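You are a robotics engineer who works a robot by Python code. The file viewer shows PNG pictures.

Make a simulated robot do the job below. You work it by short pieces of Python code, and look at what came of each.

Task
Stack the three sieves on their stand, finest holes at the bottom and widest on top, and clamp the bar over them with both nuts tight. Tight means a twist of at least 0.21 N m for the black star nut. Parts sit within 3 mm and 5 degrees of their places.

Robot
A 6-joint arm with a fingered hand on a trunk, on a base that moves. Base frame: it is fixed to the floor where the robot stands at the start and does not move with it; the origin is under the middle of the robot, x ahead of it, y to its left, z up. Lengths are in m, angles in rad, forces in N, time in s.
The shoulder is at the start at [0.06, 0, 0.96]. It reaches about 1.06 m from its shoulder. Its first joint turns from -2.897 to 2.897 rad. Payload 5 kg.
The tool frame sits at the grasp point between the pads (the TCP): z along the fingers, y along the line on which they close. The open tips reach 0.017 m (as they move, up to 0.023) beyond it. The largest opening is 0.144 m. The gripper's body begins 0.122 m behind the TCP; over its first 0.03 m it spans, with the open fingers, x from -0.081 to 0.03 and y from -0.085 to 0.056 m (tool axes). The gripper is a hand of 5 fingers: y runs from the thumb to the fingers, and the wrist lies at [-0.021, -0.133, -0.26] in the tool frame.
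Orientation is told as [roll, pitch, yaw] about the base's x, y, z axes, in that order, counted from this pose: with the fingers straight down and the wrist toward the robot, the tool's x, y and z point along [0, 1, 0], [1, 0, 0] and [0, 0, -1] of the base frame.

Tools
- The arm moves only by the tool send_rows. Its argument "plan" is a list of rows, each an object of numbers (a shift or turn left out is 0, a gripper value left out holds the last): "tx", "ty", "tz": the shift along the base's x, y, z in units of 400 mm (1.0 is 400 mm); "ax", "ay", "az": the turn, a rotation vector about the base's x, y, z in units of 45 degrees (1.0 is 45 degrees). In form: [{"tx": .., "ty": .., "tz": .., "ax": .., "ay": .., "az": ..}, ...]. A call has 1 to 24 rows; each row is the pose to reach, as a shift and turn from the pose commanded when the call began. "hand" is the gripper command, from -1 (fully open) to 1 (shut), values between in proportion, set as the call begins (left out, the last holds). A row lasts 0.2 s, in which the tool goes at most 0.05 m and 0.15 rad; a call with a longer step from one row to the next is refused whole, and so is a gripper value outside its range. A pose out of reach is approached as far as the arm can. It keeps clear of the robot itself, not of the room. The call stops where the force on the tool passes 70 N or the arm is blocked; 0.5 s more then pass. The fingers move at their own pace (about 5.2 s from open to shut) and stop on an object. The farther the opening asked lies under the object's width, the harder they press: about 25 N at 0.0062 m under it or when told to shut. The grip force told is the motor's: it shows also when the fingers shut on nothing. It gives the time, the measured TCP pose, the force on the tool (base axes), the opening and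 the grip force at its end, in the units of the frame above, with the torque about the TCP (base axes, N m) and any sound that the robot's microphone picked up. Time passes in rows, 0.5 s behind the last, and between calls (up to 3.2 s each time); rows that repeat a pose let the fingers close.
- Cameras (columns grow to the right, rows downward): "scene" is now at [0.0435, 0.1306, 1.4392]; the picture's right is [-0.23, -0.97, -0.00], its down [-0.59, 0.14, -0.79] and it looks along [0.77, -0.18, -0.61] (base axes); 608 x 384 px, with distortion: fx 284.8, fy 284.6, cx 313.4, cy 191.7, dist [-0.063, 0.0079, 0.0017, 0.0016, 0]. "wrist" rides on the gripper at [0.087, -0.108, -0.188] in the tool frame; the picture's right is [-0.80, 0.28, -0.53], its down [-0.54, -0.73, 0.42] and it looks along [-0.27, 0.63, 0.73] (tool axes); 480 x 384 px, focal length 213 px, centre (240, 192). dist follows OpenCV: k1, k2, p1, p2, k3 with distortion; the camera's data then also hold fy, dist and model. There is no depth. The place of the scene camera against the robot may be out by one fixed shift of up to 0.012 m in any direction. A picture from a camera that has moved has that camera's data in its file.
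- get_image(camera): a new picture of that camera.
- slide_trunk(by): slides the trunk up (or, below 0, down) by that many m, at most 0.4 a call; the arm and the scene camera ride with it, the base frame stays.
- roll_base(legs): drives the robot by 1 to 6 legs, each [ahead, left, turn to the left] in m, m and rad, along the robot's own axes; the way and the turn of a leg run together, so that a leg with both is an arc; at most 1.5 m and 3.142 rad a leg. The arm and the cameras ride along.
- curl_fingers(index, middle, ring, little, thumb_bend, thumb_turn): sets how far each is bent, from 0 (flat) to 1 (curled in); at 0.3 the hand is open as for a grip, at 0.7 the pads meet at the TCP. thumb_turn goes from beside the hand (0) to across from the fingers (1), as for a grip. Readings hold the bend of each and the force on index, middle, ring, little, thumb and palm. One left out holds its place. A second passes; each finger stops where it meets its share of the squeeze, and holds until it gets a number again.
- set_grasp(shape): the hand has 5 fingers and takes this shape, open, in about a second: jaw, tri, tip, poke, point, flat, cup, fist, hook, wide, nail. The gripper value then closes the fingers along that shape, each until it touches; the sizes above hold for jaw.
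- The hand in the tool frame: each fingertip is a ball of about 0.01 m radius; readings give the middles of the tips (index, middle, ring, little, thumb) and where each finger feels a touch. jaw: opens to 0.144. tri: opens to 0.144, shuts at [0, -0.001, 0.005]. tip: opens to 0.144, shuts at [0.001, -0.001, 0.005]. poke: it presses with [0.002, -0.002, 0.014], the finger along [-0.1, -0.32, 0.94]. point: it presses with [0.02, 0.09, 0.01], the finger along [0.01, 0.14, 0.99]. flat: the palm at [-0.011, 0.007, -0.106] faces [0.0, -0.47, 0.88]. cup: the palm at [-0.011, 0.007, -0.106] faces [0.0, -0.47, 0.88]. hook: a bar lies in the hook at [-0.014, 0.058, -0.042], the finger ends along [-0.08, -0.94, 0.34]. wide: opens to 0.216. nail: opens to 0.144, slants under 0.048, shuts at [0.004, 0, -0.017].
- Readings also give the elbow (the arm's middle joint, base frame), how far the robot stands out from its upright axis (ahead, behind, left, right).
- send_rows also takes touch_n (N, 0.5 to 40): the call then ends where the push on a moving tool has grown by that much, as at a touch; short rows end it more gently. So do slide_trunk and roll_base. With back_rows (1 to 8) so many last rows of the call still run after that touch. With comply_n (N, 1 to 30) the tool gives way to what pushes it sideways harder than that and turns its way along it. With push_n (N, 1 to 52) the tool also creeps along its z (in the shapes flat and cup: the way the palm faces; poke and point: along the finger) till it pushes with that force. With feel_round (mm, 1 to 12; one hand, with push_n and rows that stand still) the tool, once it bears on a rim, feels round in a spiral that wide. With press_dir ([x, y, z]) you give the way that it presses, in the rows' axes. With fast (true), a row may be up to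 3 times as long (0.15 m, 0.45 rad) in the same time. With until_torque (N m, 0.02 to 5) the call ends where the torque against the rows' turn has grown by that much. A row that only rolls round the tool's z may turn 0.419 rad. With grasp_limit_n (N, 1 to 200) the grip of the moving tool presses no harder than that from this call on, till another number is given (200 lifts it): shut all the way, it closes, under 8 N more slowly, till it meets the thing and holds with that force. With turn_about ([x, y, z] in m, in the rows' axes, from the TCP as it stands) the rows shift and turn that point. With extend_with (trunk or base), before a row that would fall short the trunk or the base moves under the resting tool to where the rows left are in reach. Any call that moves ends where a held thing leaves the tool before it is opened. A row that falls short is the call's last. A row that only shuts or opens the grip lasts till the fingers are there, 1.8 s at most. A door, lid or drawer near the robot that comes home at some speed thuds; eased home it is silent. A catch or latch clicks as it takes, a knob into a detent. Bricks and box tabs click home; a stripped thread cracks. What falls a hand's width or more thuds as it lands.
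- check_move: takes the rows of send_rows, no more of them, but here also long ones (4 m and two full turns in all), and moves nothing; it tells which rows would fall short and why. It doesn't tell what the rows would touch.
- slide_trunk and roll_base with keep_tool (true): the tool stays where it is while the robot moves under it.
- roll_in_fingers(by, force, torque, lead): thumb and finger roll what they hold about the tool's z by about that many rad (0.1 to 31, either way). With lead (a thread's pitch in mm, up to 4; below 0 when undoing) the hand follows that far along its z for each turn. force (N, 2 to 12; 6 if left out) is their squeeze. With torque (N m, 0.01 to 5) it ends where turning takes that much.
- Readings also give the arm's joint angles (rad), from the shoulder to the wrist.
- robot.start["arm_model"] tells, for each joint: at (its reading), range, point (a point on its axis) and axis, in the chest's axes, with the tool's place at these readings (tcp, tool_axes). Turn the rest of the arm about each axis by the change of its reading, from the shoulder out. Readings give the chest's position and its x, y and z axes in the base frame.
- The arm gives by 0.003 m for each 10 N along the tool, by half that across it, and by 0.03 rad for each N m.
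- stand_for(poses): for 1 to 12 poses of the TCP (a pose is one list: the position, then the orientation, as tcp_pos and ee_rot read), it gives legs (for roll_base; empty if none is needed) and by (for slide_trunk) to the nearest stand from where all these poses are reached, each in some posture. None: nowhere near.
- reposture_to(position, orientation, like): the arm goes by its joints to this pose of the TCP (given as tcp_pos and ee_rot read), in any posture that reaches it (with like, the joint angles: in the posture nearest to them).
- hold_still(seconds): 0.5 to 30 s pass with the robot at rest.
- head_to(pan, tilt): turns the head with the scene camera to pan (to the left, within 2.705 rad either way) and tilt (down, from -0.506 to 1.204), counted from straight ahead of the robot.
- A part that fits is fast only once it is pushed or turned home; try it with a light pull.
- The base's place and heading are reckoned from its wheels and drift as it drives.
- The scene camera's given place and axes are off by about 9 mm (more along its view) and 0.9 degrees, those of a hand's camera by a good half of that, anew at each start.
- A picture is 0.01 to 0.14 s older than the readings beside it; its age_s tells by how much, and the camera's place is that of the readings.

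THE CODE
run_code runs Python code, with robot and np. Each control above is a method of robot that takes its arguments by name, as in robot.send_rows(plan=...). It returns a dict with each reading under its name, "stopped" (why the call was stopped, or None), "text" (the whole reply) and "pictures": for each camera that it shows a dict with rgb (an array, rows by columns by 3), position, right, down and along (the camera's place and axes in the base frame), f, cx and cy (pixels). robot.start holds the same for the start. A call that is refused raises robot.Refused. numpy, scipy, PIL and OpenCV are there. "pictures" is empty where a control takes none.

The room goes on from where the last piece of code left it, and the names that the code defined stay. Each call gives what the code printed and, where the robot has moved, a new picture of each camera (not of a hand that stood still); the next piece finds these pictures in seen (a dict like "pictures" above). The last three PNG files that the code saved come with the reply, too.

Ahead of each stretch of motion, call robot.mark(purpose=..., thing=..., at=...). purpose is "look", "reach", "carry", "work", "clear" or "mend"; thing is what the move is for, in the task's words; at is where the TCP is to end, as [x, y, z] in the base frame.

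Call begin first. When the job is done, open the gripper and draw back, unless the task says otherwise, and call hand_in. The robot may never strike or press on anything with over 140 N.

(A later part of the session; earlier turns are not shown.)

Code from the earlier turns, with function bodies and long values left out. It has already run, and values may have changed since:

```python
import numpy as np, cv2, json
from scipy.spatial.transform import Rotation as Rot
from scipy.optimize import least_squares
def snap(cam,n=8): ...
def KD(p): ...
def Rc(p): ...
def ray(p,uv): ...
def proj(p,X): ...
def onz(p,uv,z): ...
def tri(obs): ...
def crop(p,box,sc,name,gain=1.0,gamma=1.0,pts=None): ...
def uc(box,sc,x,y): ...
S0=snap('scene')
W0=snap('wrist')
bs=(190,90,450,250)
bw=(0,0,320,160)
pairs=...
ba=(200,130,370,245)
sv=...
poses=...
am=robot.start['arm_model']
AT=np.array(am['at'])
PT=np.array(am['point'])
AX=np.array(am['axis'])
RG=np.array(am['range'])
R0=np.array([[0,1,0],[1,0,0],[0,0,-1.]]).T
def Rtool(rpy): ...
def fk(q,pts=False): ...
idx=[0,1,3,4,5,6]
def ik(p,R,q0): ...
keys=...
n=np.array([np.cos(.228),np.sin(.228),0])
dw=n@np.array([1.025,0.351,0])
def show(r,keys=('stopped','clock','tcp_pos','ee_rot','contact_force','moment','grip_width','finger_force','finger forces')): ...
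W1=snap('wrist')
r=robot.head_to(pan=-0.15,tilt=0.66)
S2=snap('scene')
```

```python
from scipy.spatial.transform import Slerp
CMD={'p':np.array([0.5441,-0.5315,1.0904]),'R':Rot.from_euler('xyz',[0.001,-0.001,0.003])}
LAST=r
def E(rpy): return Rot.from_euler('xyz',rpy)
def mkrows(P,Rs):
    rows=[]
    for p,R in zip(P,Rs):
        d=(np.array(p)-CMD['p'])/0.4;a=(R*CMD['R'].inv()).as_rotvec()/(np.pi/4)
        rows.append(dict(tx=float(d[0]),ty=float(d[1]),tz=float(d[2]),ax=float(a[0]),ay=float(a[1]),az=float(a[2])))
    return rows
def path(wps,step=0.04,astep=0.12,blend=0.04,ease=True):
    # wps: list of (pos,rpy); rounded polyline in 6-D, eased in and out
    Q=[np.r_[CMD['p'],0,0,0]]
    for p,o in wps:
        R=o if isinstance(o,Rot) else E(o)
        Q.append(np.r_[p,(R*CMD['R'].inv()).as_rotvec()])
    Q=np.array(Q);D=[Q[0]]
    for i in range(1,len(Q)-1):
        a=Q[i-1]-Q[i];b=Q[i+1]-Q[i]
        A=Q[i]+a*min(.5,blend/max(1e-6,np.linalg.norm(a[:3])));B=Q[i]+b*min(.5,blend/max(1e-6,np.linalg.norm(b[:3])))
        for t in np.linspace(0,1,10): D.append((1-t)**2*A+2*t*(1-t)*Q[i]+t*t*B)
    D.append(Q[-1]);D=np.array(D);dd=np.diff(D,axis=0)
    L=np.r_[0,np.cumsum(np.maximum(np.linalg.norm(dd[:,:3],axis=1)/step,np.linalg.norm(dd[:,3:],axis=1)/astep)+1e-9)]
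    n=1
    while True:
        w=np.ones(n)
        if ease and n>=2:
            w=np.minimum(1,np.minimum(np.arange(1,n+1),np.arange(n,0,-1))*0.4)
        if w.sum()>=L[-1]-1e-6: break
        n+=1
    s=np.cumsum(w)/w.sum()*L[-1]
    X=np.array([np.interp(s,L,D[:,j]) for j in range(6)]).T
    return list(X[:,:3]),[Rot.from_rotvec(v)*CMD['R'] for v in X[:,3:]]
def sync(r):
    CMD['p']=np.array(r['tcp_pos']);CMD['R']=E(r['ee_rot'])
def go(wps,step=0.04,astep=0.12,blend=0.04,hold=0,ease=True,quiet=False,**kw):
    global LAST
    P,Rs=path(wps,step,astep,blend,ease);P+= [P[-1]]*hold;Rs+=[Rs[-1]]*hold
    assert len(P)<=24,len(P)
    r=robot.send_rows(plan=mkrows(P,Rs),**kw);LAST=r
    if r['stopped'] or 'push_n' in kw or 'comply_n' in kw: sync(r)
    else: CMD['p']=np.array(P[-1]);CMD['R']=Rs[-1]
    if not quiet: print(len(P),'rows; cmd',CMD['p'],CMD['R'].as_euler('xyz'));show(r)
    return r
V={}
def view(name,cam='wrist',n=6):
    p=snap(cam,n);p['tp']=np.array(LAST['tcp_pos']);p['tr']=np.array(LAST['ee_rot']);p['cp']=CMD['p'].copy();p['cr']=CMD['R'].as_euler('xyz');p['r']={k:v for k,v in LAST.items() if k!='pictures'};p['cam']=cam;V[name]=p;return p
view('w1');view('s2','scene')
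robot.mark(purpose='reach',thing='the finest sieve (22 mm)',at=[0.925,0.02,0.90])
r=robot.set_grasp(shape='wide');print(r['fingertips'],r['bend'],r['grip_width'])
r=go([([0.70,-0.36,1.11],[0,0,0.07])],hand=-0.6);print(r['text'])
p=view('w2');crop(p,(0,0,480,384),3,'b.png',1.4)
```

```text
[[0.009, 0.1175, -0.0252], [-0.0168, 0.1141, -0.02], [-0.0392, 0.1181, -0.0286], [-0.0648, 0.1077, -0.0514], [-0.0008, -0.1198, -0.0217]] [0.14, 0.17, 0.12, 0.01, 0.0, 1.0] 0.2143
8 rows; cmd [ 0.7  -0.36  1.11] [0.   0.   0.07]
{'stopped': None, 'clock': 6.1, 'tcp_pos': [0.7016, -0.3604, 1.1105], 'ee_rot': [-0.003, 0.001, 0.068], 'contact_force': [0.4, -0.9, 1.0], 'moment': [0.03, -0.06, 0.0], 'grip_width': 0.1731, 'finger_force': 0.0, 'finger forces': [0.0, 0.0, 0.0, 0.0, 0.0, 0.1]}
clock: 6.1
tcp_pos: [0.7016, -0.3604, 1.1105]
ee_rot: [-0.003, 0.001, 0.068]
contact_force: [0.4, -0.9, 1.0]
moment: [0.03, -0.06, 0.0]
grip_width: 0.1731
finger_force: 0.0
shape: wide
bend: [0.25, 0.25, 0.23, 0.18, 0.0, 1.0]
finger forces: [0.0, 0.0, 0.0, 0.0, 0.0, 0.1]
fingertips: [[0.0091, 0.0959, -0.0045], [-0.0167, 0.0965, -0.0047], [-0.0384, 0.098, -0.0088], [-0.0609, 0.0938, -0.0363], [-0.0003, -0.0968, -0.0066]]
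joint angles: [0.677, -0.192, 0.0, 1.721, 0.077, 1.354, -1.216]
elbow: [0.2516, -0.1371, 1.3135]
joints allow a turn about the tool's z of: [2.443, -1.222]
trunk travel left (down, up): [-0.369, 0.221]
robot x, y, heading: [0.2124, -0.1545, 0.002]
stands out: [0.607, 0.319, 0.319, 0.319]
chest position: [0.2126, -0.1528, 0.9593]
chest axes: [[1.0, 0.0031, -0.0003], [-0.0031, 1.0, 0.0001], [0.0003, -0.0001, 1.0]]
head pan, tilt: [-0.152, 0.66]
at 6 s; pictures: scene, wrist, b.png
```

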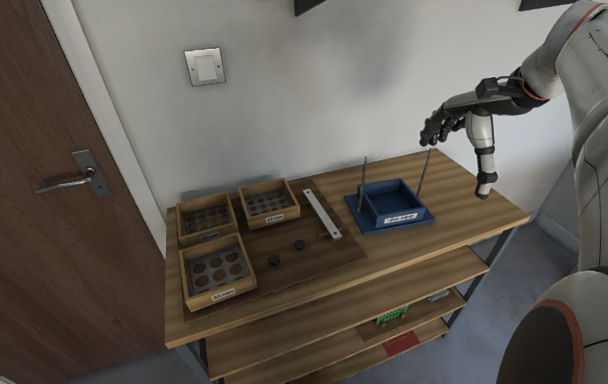

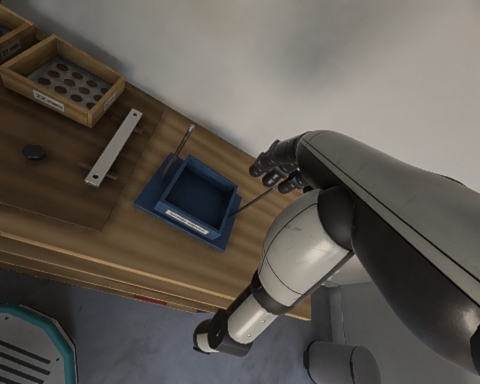

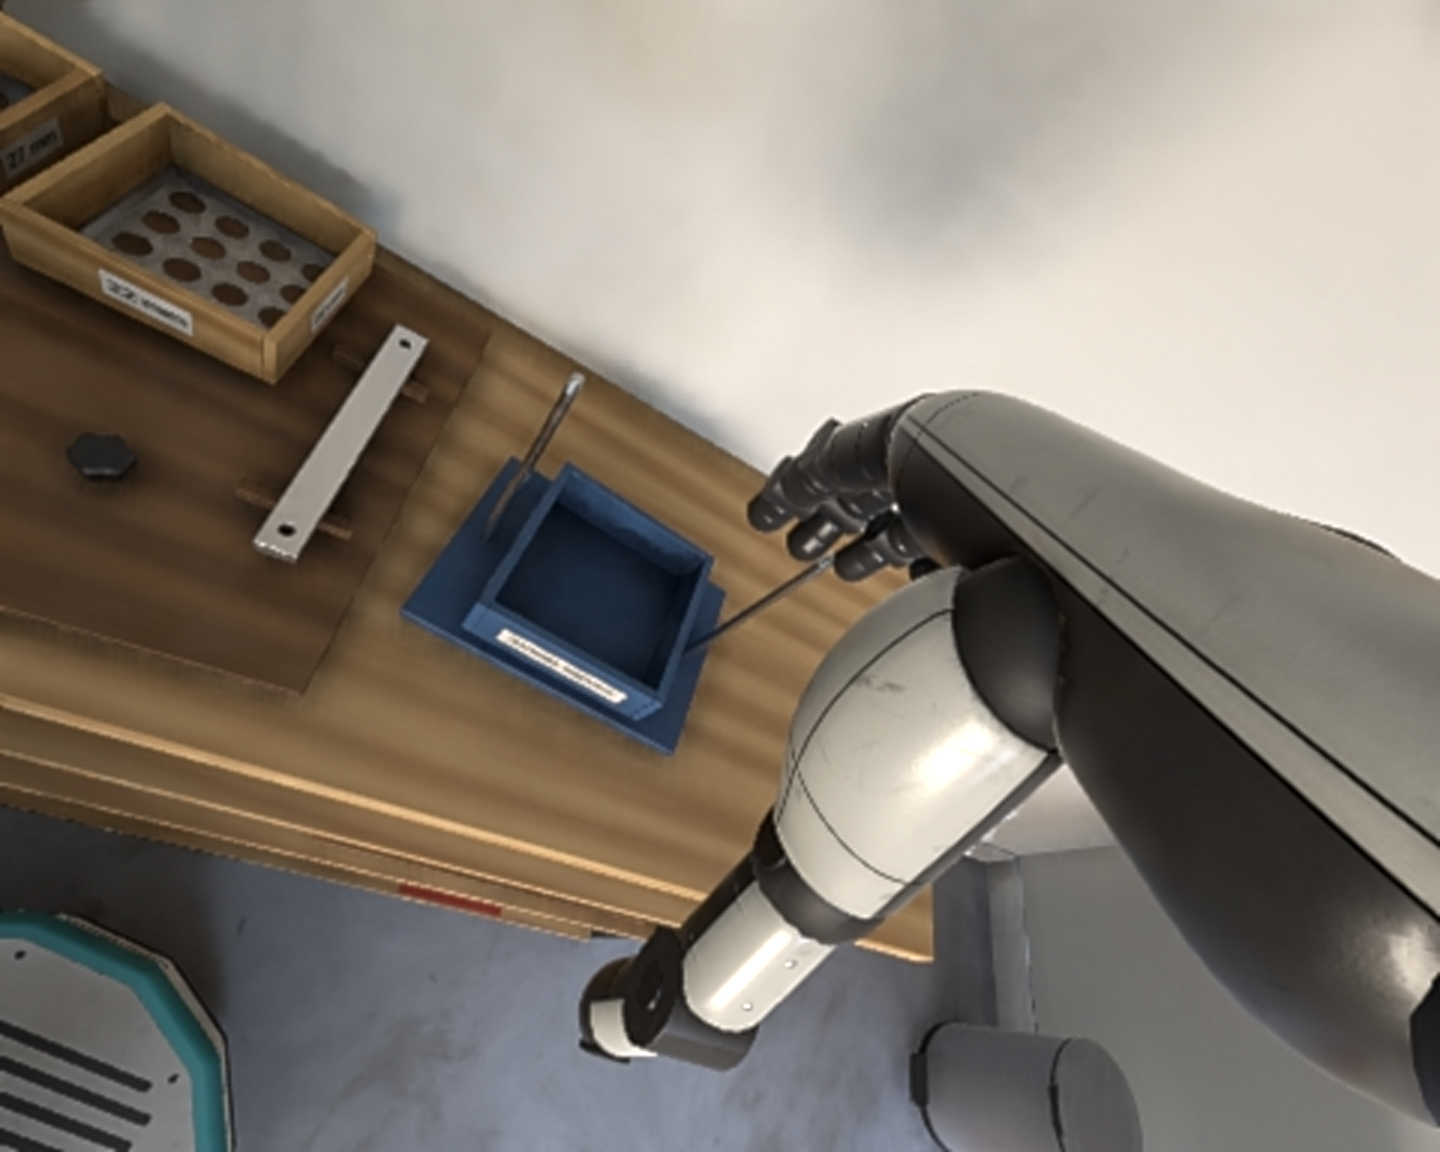

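```python
view('s3','scene')
r=go([([0.73,-0.24,1.11],[0,0,0.12]),([0.80,-0.10,1.06],[0,0,0.18])])
p=view('w3');crop(p,(0,0,480,384),3,'b.png',1.4)
p=view('s4','scene');crop(p,(100,40,480,320),4,'a.png',1.4)
```

```text
9 rows; cmd [ 0.8  -0.1   1.06] [0.   0.   0.18]
{'stopped': None, 'clock': 8.5, 'tcp_pos': [0.8015, -0.1003, 1.0598], 'ee_rot': [-0.001, 0.003, 0.176], 'contact_force': [-0.1, -0.4, -0.5], 'moment': [0.07, -0.03, 0.0], 'grip_width': 0.1731, 'finger_force': 0.2, 'finger forces': [0.0, 0.0, 0.1, 0.1, 0.0, 0.1]}
at 9 s; pictures: scene, wrist, b.png, a.png
```

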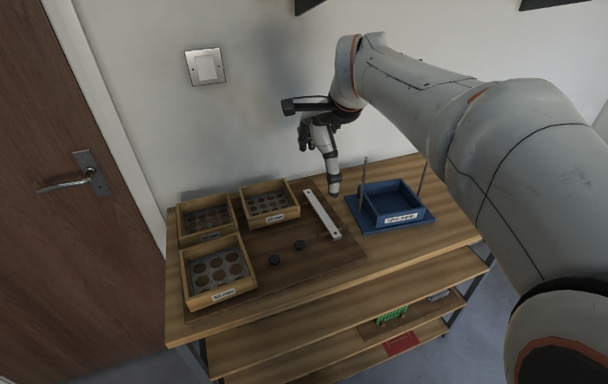

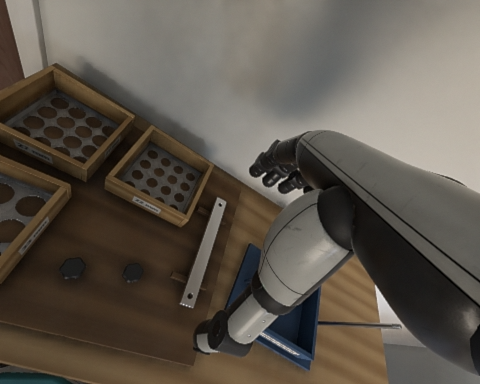

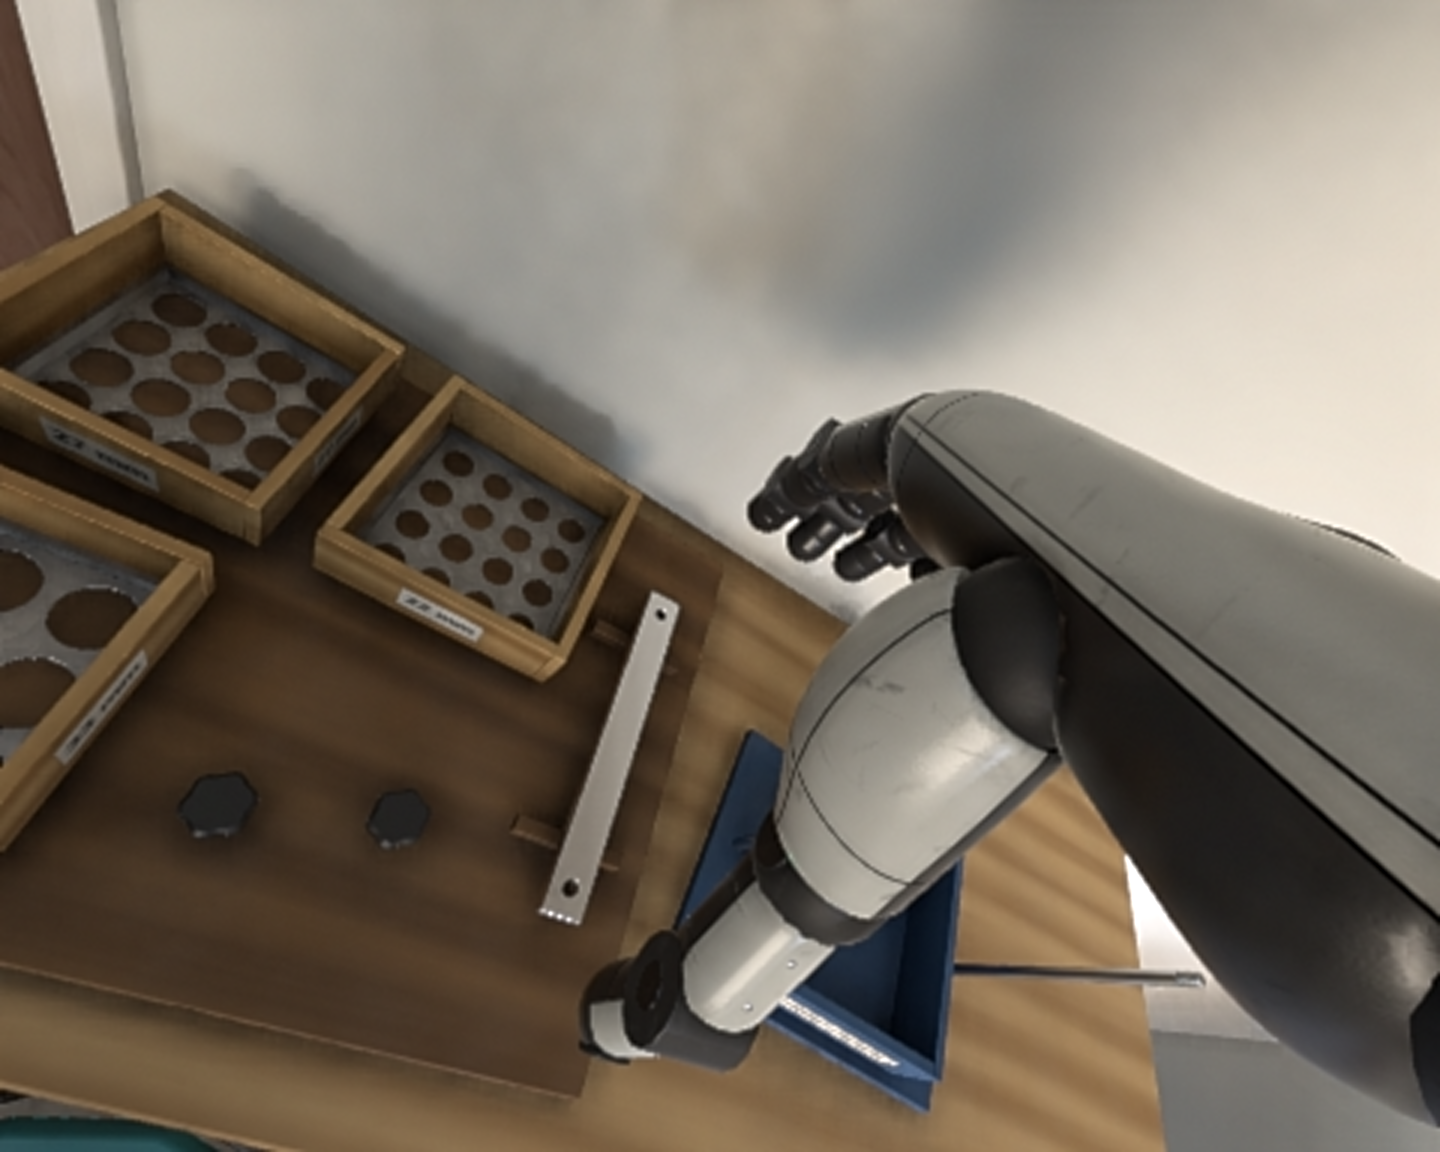

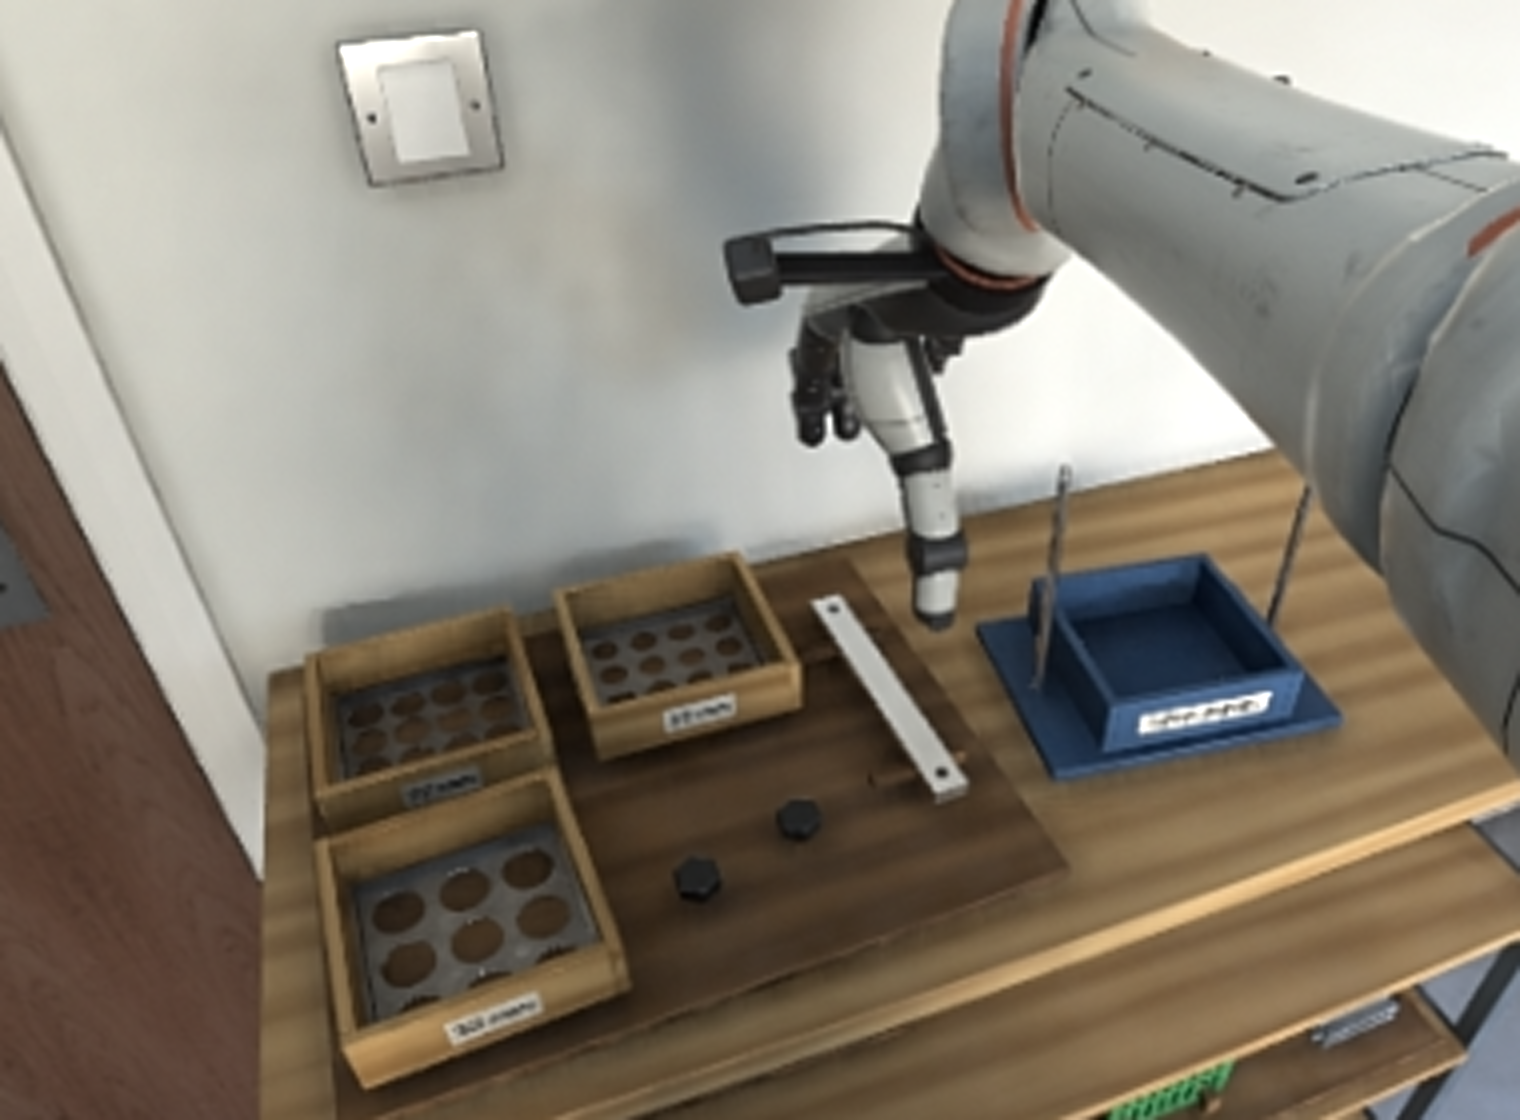

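```python
W0['cam']='wrist';S0['cam']='scene';V['w0']=W0;V['s0']=S0
full=(0,0,480,384)
OBS=[]
def add(v,box,sc,d,sig=0.6):
    for k,(x,y) in d.items(): OBS.append((v,k,np.array(uc(box,sc,x,y)),sig))
add('w1',full,3,{'rodL':(437,38),'rodR':(698,239),'rodLb':(390,283),'rodRb':(597,407),'holeN':(186,229),'holeF':(302,103),'bFL':(307,325),'bFR':(581,477),'bBL':(415,222),'bBR':(636,366),'pFL':(373,305),'pFR':(555,414),'pBR':(616,316),'pBL':(467,213),'22FR':(161,55),'22FRb':(168,119),'matFR':(210,376),'matBR':(394,117),'tabBR':(840,385)})
add('w2',full,3,{'rodL':(577,379),'rodR':(829,562),'rodLb':(487,538),'holeN':(286,530),'holeF':(405,344),'bFL':(401,609),'bFR':(672,752),'bBL':(512,457),'bBR':(726,591),'pFL':(476,602),'pFR':(663,704),'pBR':(714,558),'pBL':(568,462),'22FR':(274,340),'22FRb':(273,384),'22BL':(162,101),'22BR':(377,233),'27BR':(102,71),'matFR':(302,693),'matBR':(493,333),'nutR':(101,453)})
add('w3',full,3,{'rodR':(1199,980),'holeN':(570,888),'holeF':(660,615),'bFR':(930,1110),'bBL':(749,729),'pFR':(942,1080),'22FR':(563,660),'22FRb':(543,683),'22BL':(456,376),'22BR':(641,495),'22FL':(317,534),'22FLb':(315,566),'27BR':(405,347),'27FR':(259,511),'27BL':(160,196),'27FRb':(257,546),'33BR':(211,555),'matFR':(581,1098),'matBR':(723,568),'nutR':(399,815),'nutL':(217,802)})
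add('s2',(100,80),4,{'rodL':(1063,308),'rodR':(1323,273),'rodLb':(1036,523),'holeN':(940,612),'holeF':(832,449),'bFL':(1054,612),'bFR':(1342,557),'bBL':(975,465),'pFL':(1108,545),'pFR':(1303,511),'pBR':(1202,394),'pBL':(1030,420),'22FR':(799,498),'22FRb':(801,546),'22BL':(552,432),'22BR':(738,392),'22FL':(588,553),'22FLb':(599,601),'27BR':(512,448),'27FR':(547,573),'27BL':(304,495),'27FL':(313,633),'33BR':(555,611),'33BL':(313,682),'33FR':(622,792),'33FL':(341,881),'33FLb':(361,928),'33FRb':(630,828),'matFR':(1068,709),'matBR':(846,398),'nutR':(797,657),'nutL':(696,717),'tabBR':(1342,273)})
add('s0',bs,5,{k2:pairs[k][0] for k,k2 in dict(rodL='rodL',rodR='rodR',holeN='holeN',holeF='holeF',nutL='nutL',nutR='nutR',baseFL='bFL',baseFR='bFR',baseBL='bBL',s22FR='22FR',s22FL='22FL',s33FR='33FR',matFR='matFR',tabBR='tabBR').items()})
add('w0',bw,4,{k2:pairs[k][1] for k,k2 in dict(rodL='rodL',rodR='rodR',holeN='holeN',holeF='holeF',nutL='nutL',nutR='nutR',baseFL='bFL',baseFR='bFR',baseBL='bBL',s22FR='22FR',s22FL='22FL',s33FR='33FR',matFR='matFR',tabBR='tabBR').items()})
M=dict(x22=.93,y22=.01,a22=.24,x27=.88,y27=.19,a27=.26,x33=.70,y33=.14,a33=.3,W=.148,zt=.912,zb=.867,sx=.866,sy=-.334,sa=.07,PW=.148,pz=.915,bx=.085,by=.105,bz=.872,rs=.092,rz=1.06,hx=.86,hy=-.13,ha=.26,hz=.889,nLx=.716,nLy=.01,nRx=.75,nRy=-.057,nz=.885,m1x=.695,m1y=-.22,m2x=1.,m2y=-.13,tx=1.16,ty=-.64,tz=.865)
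def loc(x,y,a,u,v,z): return np.array([x+u*np.cos(a)-v*np.sin(a),y+u*np.sin(a)+v*np.cos(a),z])
CS={'FL':(-1,1),'FR':(-1,-1),'BR':(1,-1),'BL':(1,1)}
def points(m):
    P={}
    for c,(u,v) in CS.items():
        for s_ in('22','27','33'):
            P[s_+c]=loc(m['x'+s_],m['y'+s_],m['a'+s_],u*m['W']/2,v*m['W']/2,m['zt']);P[s_+c+'b']=np.r_[P[s_+c][:2],m['zb']]
        P['p'+c]=loc(m['sx'],m['sy'],m['sa'],u*m['PW']/2,v*m['PW']/2,m['pz']);P['b'+c]=loc(m['sx'],m['sy'],m['sa'],u*m['bx'],v*m['by'],m['bz'])
    for c,v in(('L',1),('R',-1)):
        P['rod'+c]=loc(m['sx'],m['sy'],m['sa'],0,v*m['rs'],m['rz']);P['rod'+c+'b']=np.r_[P['rod'+c][:2],m['bz']];P['nut'+c]=np.array([m['n'+c+'x'],m['n'+c+'y'],m['nz']])
    P['holeN']=loc(m['hx'],m['hy'],m['ha'],-m['rs'],0,m['hz']);P['holeF']=loc(m['hx'],m['hy'],m['ha'],m['rs'],0,m['hz'])
    P['matFR']=np.array([m['m1x'],m['m1y'],m['tz']+.003]);P['matBR']=np.array([m['m2x'],m['m2y'],m['tz']+.003]);P['tabBR']=np.array([m['tx'],m['ty'],m['tz']])
    return P
def adj(p,c,e=None,fs=0):
    R=Rc(p);o=p['position']+R@c[:3];R=R@Rot.from_rotvec(c[3:6]).as_matrix()
    if e is not None: o=o+e[:3];R=Rot.from_rotvec(e[3:]).as_matrix()@R
    q=dict(p);q.update(position=o,right=R[:,0],down=R[:,1],along=R[:,2],f=p['f']*(1+fs),fy=p.get('fy',p['f'])*(1+fs));return q
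def ba():
    vs=sorted({o[0] for o in OBS});ks=list(M)
    def un(x):
        m=dict(zip(ks,x));y=x[len(ks):];return m,{'wrist':y[:7],'scene':y[7:14]},dict(zip(vs,y[14:].reshape(-1,6)))
    def f(x):
        m,C,Ee=un(x);P=points(m);res=[]
        for v in vs:
            c=C[V[v]['cam']];q=adj(V[v],c,Ee[v],c[6]);ob=[o for o in OBS if o[0]==v]
            res.append(((proj(q,[P[o[1]] for o in ob])-[o[2] for o in ob])/np.array([o[3] for o in ob])[:,None]).ravel())
        for v in vs: res.append(Ee[v]/(np.array([.006,.006,.0007,.0015,.0015,.008]) if v[1:]=='0' else np.array([.0005]*3+[.0015]*3)))
        res.append(C['wrist']/np.array([.004]*3+[.008]*3+[.004]));res.append(C['scene']/np.array([.01]*3+[.012]*3+[.004]))
        return np.concatenate(res)
    r=least_squares(f,np.r_[[M[k] for k in ks],np.zeros(14+6*len(vs))],loss='soft_l1',x_scale=.01)
    sd=np.sqrt(np.diag(np.linalg.inv(r.jac.T@r.jac)))
    return un(r.x),un(sd),r
(m,C,Ee),(ms,Cs,_),rr=ba()
print({k:(round(m[k],4),round(ms[k],4)) for k in m}.__repr__().replace('np.float64',''));print(C,Cs);print(Ee);print(np.sqrt(np.mean(rr.fun**2)))
P=points(m)
for v,k,uv,sg in OBS:
    c=C[V[v]['cam']];e=proj(adj(V[v],c,Ee[v],c[6]),P[k])[0]-uv
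    if np.linalg.norm(e)>.9: print(v,k,e)
```

```text
{'x22': ((0.9167), (0.005)), 'y22': ((0.0312), (0.0044)), 'a22': ((0.2324), (0.005)), 'x27': ((0.87), (0.0049)), 'y27': ((0.2023), (0.0044)), 'a27': ((0.2571), (0.0065)), 'x33': ((0.6942), (0.0045)), 'y33': ((0.1545), (0.0041)), 'a33': ((0.294), (0.0071)), 'W': ((0.1469), (0.0009)), 'zt': ((0.8989), (0.0048)), 'zb': ((0.8574), (0.0049)), 'sx': ((0.8738), (0.005)), 'sy': ((-0.3268), (0.0045)), 'sa': ((0.1065), (0.0045)), 'PW': ((0.1471), (0.001)), 'pz': ((0.8957), (0.0048)), 'bx': ((0.083), (0.0006)), 'by': ((0.1128), (0.0006)), 'bz': ((0.8512), (0.0048)), 'rs': ((0.0943), (0.0005)), 'rz': ((1.0434), (0.0046)), 'hx': ((0.864), (0.0049)), 'hy': ((-0.1169), (0.0043)), 'ha': ((0.2693), (0.0055)), 'hz': ((0.8704), (0.0048)), 'nLx': ((0.713), (0.0045)), 'nLy': ((0.0223), (0.0041)), 'nRx': ((0.7523), (0.0046)), 'nRy': ((-0.0439), (0.0042)), 'nz': ((0.8654), (0.0048)), 'm1x': ((0.7016), (0.0046)), 'm1y': ((-0.213), (0.0042)), 'm2x': ((1.0527), (0.0058)), 'm2y': ((-0.1155), (0.0048)), 'tx': ((1.2056), (0.0079)), 'ty': ((-0.6569), (0.0064)), 'tz': ((0.8436), (0.0049))}
{'wrist': array([ 0.0014,  0.0002, -0.0015, -0.0021, -0.0017, -0.0008, -0.0025]), 'scene': array([-0.0031,  0.0088,  0.0133, -0.0118, -0.0028, -0.0042,  0.0002])} {'wrist': array([0.0041, 0.0038, 0.0043, 0.0029, 0.0028, 0.0027, 0.0041]), 'scene': array([0.0045, 0.005 , 0.0053, 0.004 , 0.0043, 0.0032, 0.0037])}
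{'s0': array([-0.0057,  0.0033, -0.0001,  0.0003,  0.0007,  0.0037]), 's2': array([ 0.    , -0.    ,  0.    , -0.0003, -0.0005, -0.    ]), 'w0': array([-0.003 ,  0.0058,  0.0003,  0.0005, -0.0012,  0.0018]), 'w1': array([ 0.0001, -0.0001, -0.0001, -0.0001,  0.0006, -0.001 ]), 'w2': array([-0.0002,  0.    , -0.0002, -0.0022,  0.0038,  0.0018]), 'w3': array([ 0.0001, -0.    ,  0.0002,  0.0011, -0.001 , -0.0004])}
0.7875643752663635
w1 rodRb [-1.482   0.1224]
w1 pFR [2.0094 0.6843]
w1 22FR [0.261  2.2061]
w1 matFR [ 0.0953 -0.9028]
w2 rodR [ 0.9293 -1.6106]
w2 22FR [-0.2447  1.1886]
w3 bBL [1.4076 0.2086]
s2 rodLb [-0.2488  1.4741]
s2 22FR [-0.2996  1.5206]
s2 22FL [0.2985 1.0584]
s2 27BR [-0.5715 -0.8262]
s2 33BR [ 0.0464 -1.1491]
s2 33FR [-0.6494 -1.7176]
s2 33FL [-0.0405  1.0466]
s0 22FL [0.6207 0.7579]
w0 bFR [0.0551 0.9564]
w0 22FR [ 0.8152 -0.5424]
at 9 s; pictures: none, as the robot has not moved
```

```python
M.update(m)
g=loc(m['x22'],m['y22'],m['a22'],0,0.008,0.884);print(g)
robot.mark(purpose='reach',thing='the finest sieve (22 mm)',at=g.round(3).tolist())
r=go([([g[0]-0.005,g[1]-0.005,0.975],[0,0,m['a22']]),([g[0],g[1],0.93],[0,0,m['a22']])],hand=-0.56)
print(r['fingertips'])
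def camv(v): 
    c=C[V[v]['cam']];return adj(V[v],c,Ee.get(v),c[6])
def tips(v):
    p=V[v];return p['tp']+np.array(p['r']['fingertips'])@Rtool(p['tr']).T
p=view('w4');crop(p,(60,100,380,384),4,'b.png',1.4,pts=np.r_[proj(camv('w4'),tips('w4')),proj(camv('w4'),[P['22'+c] for c in CS])])
p=view('s5','scene');crop(p,(160,100,360,260),7,'a.png',1.4,pts=proj(camv('s5'),tips('s5')))
```

```text
[0.9148 0.0389 0.884 ]
8 rows; cmd [0.9148 0.0389 0.93  ] [0.     0.     0.2324]
{'stopped': None, 'clock': 11.3, 'tcp_pos': [0.9151, 0.0388, 0.9302], 'ee_rot': [0.003, 0.003, 0.232], 'contact_force': [-0.6, 0.3, 0.6], 'moment': [0.02, 0.0, 0.0], 'grip_width': 0.1668, 'finger_force': 0.1, 'finger forces': [0.1, 0.1, 0.0, 0.0, 0.0, 0.1]}
[[0.0085, 0.0942, -0.0032], [-0.0161, 0.0947, -0.001], [-0.0386, 0.0943, -0.0066], [-0.0623, 0.092, -0.0346], [0.0005, -0.0952, -0.0044]]
at 11 s; pictures: scene, wrist, b.png, a.png
```

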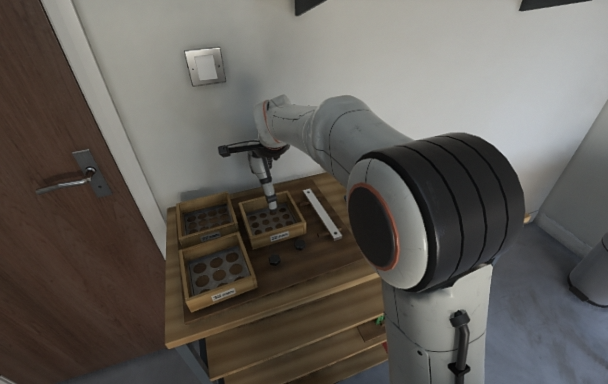

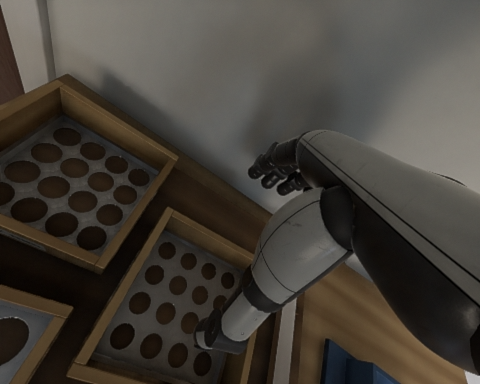

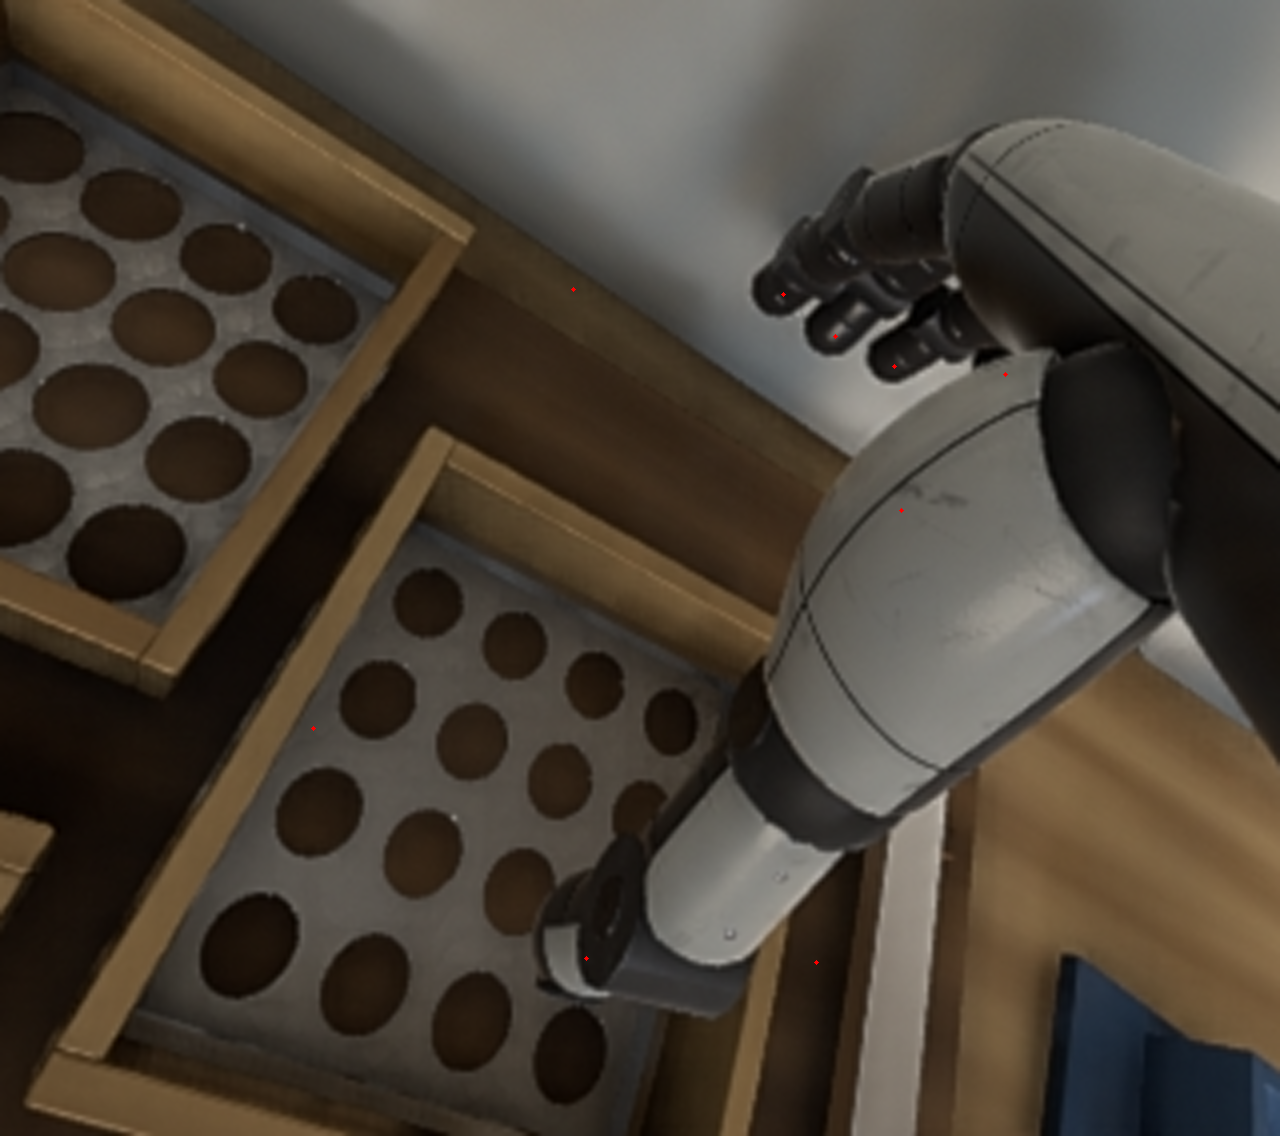

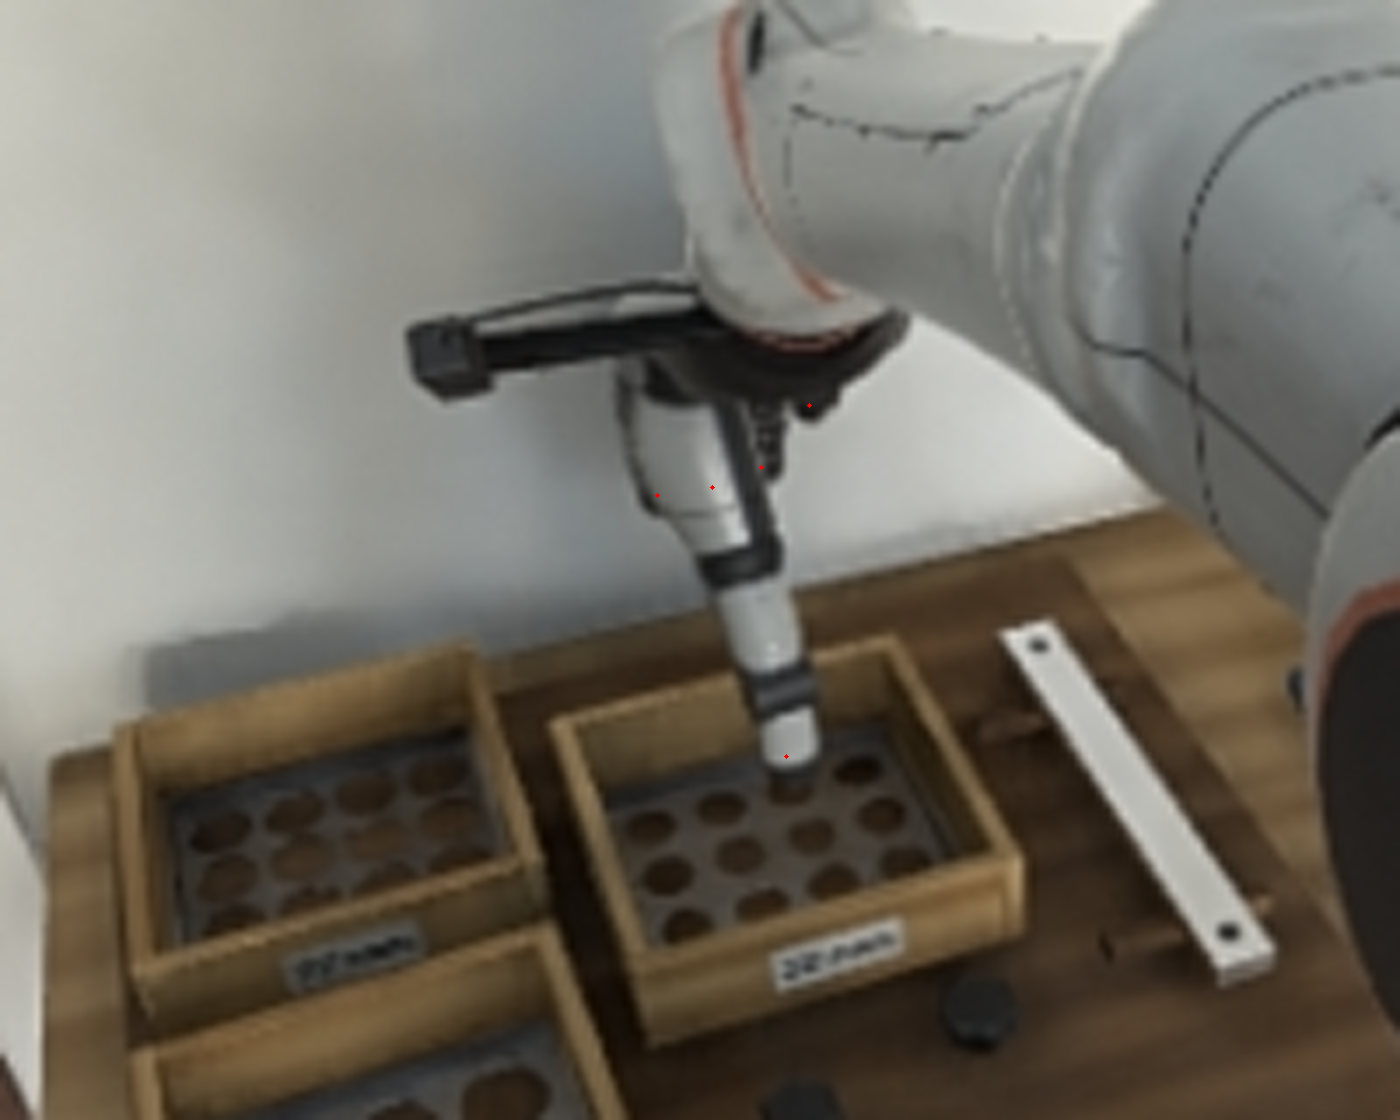

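```python
print(r['text'])
q=camv('w4')
for k,xy in {'BL':(436,425),'FL':(27,1101)}.items(): print(k,onz(q,uc((60,100),4,*xy),m['zt']))
for k,xy in {'27BR':(474,232),'27FR':(174,678),'33BR':(54,829)}.items(): print(k,onz(q,uc((60,100),4,*xy),m['zt']),P[k])
q=camv('s5')
for k,xy in {'BL':(550,722),'FL':(639,965),'FR':(1024,855),'BR':(897,634)}.items(): print(k,onz(q,uc((160,100),7,*xy),m['zt']))
print('nut',onz(q,uc((160,100),7,979,1010),m['nz']),P['nutR'])
p=view('w4b');crop(p,(0,0,480,384),3,'b.png',1.8)
print(np.abs(p['f32']-V['w4']['f32']).mean())
```

```text
clock: 11.3
tcp_pos: [0.9151, 0.0388, 0.9302]
ee_rot: [0.003, 0.003, 0.232]
contact_force: [-0.6, 0.3, 0.6]
moment: [0.02, 0.0, 0.0]
grip_width: 0.1668
finger_force: 0.1
shape: wide
bend: [0.26, 0.26, 0.25, 0.19, 0.03, 0.98]
finger forces: [0.1, 0.1, 0.0, 0.0, 0.0, 0.1]
fingertips: [[0.0085, 0.0942, -0.0032], [-0.0161, 0.0947, -0.001], [-0.0386, 0.0943, -0.0066], [-0.0623, 0.092, -0.0346], [0.0005, -0.0952, -0.0044]]
joint angles: [-0.258, 0.278, 0.0, 1.627, -0.206, 0.689, -0.131]
elbow: [0.4024, -0.1165, 1.2896]
joints allow a turn about the tool's z of: [1.92, -1.745]
trunk travel left (down, up): [-0.369, 0.221]
robot x, y, heading: [0.2124, -0.1545, 0.002]
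stands out: [0.822, 0.319, 0.319, 0.319]
chest position: [0.2151, -0.1519, 0.9593]
chest axes: [[1.0, 0.0031, -0.0011], [-0.0031, 1.0, -0.0008], [0.0011, 0.0008, 1.0]]
head pan, tilt: [-0.152, 0.66]
BL [0.9024 0.117  0.8989]
FL [0.7595 0.0792 0.8989]
27BR [0.96   0.1538 0.8989] [0.9597 0.1499 0.8989]
27FR [0.8189 0.1148 0.8989] [0.8176 0.1126 0.8989]
33BR [0.7886 0.1093 0.8989] [0.7858 0.1055 0.8989]
BL [0.8977 0.1141 0.8989]
FL [0.7594 0.0746 0.8989]
FR [ 0.7954 -0.0668  0.8989]
BR [ 0.9355 -0.0295  0.8989]
nut [ 0.7515 -0.0443  0.8654] [ 0.7523 -0.0439  0.8654]
5.093477
at 11 s; pictures: b.png
```

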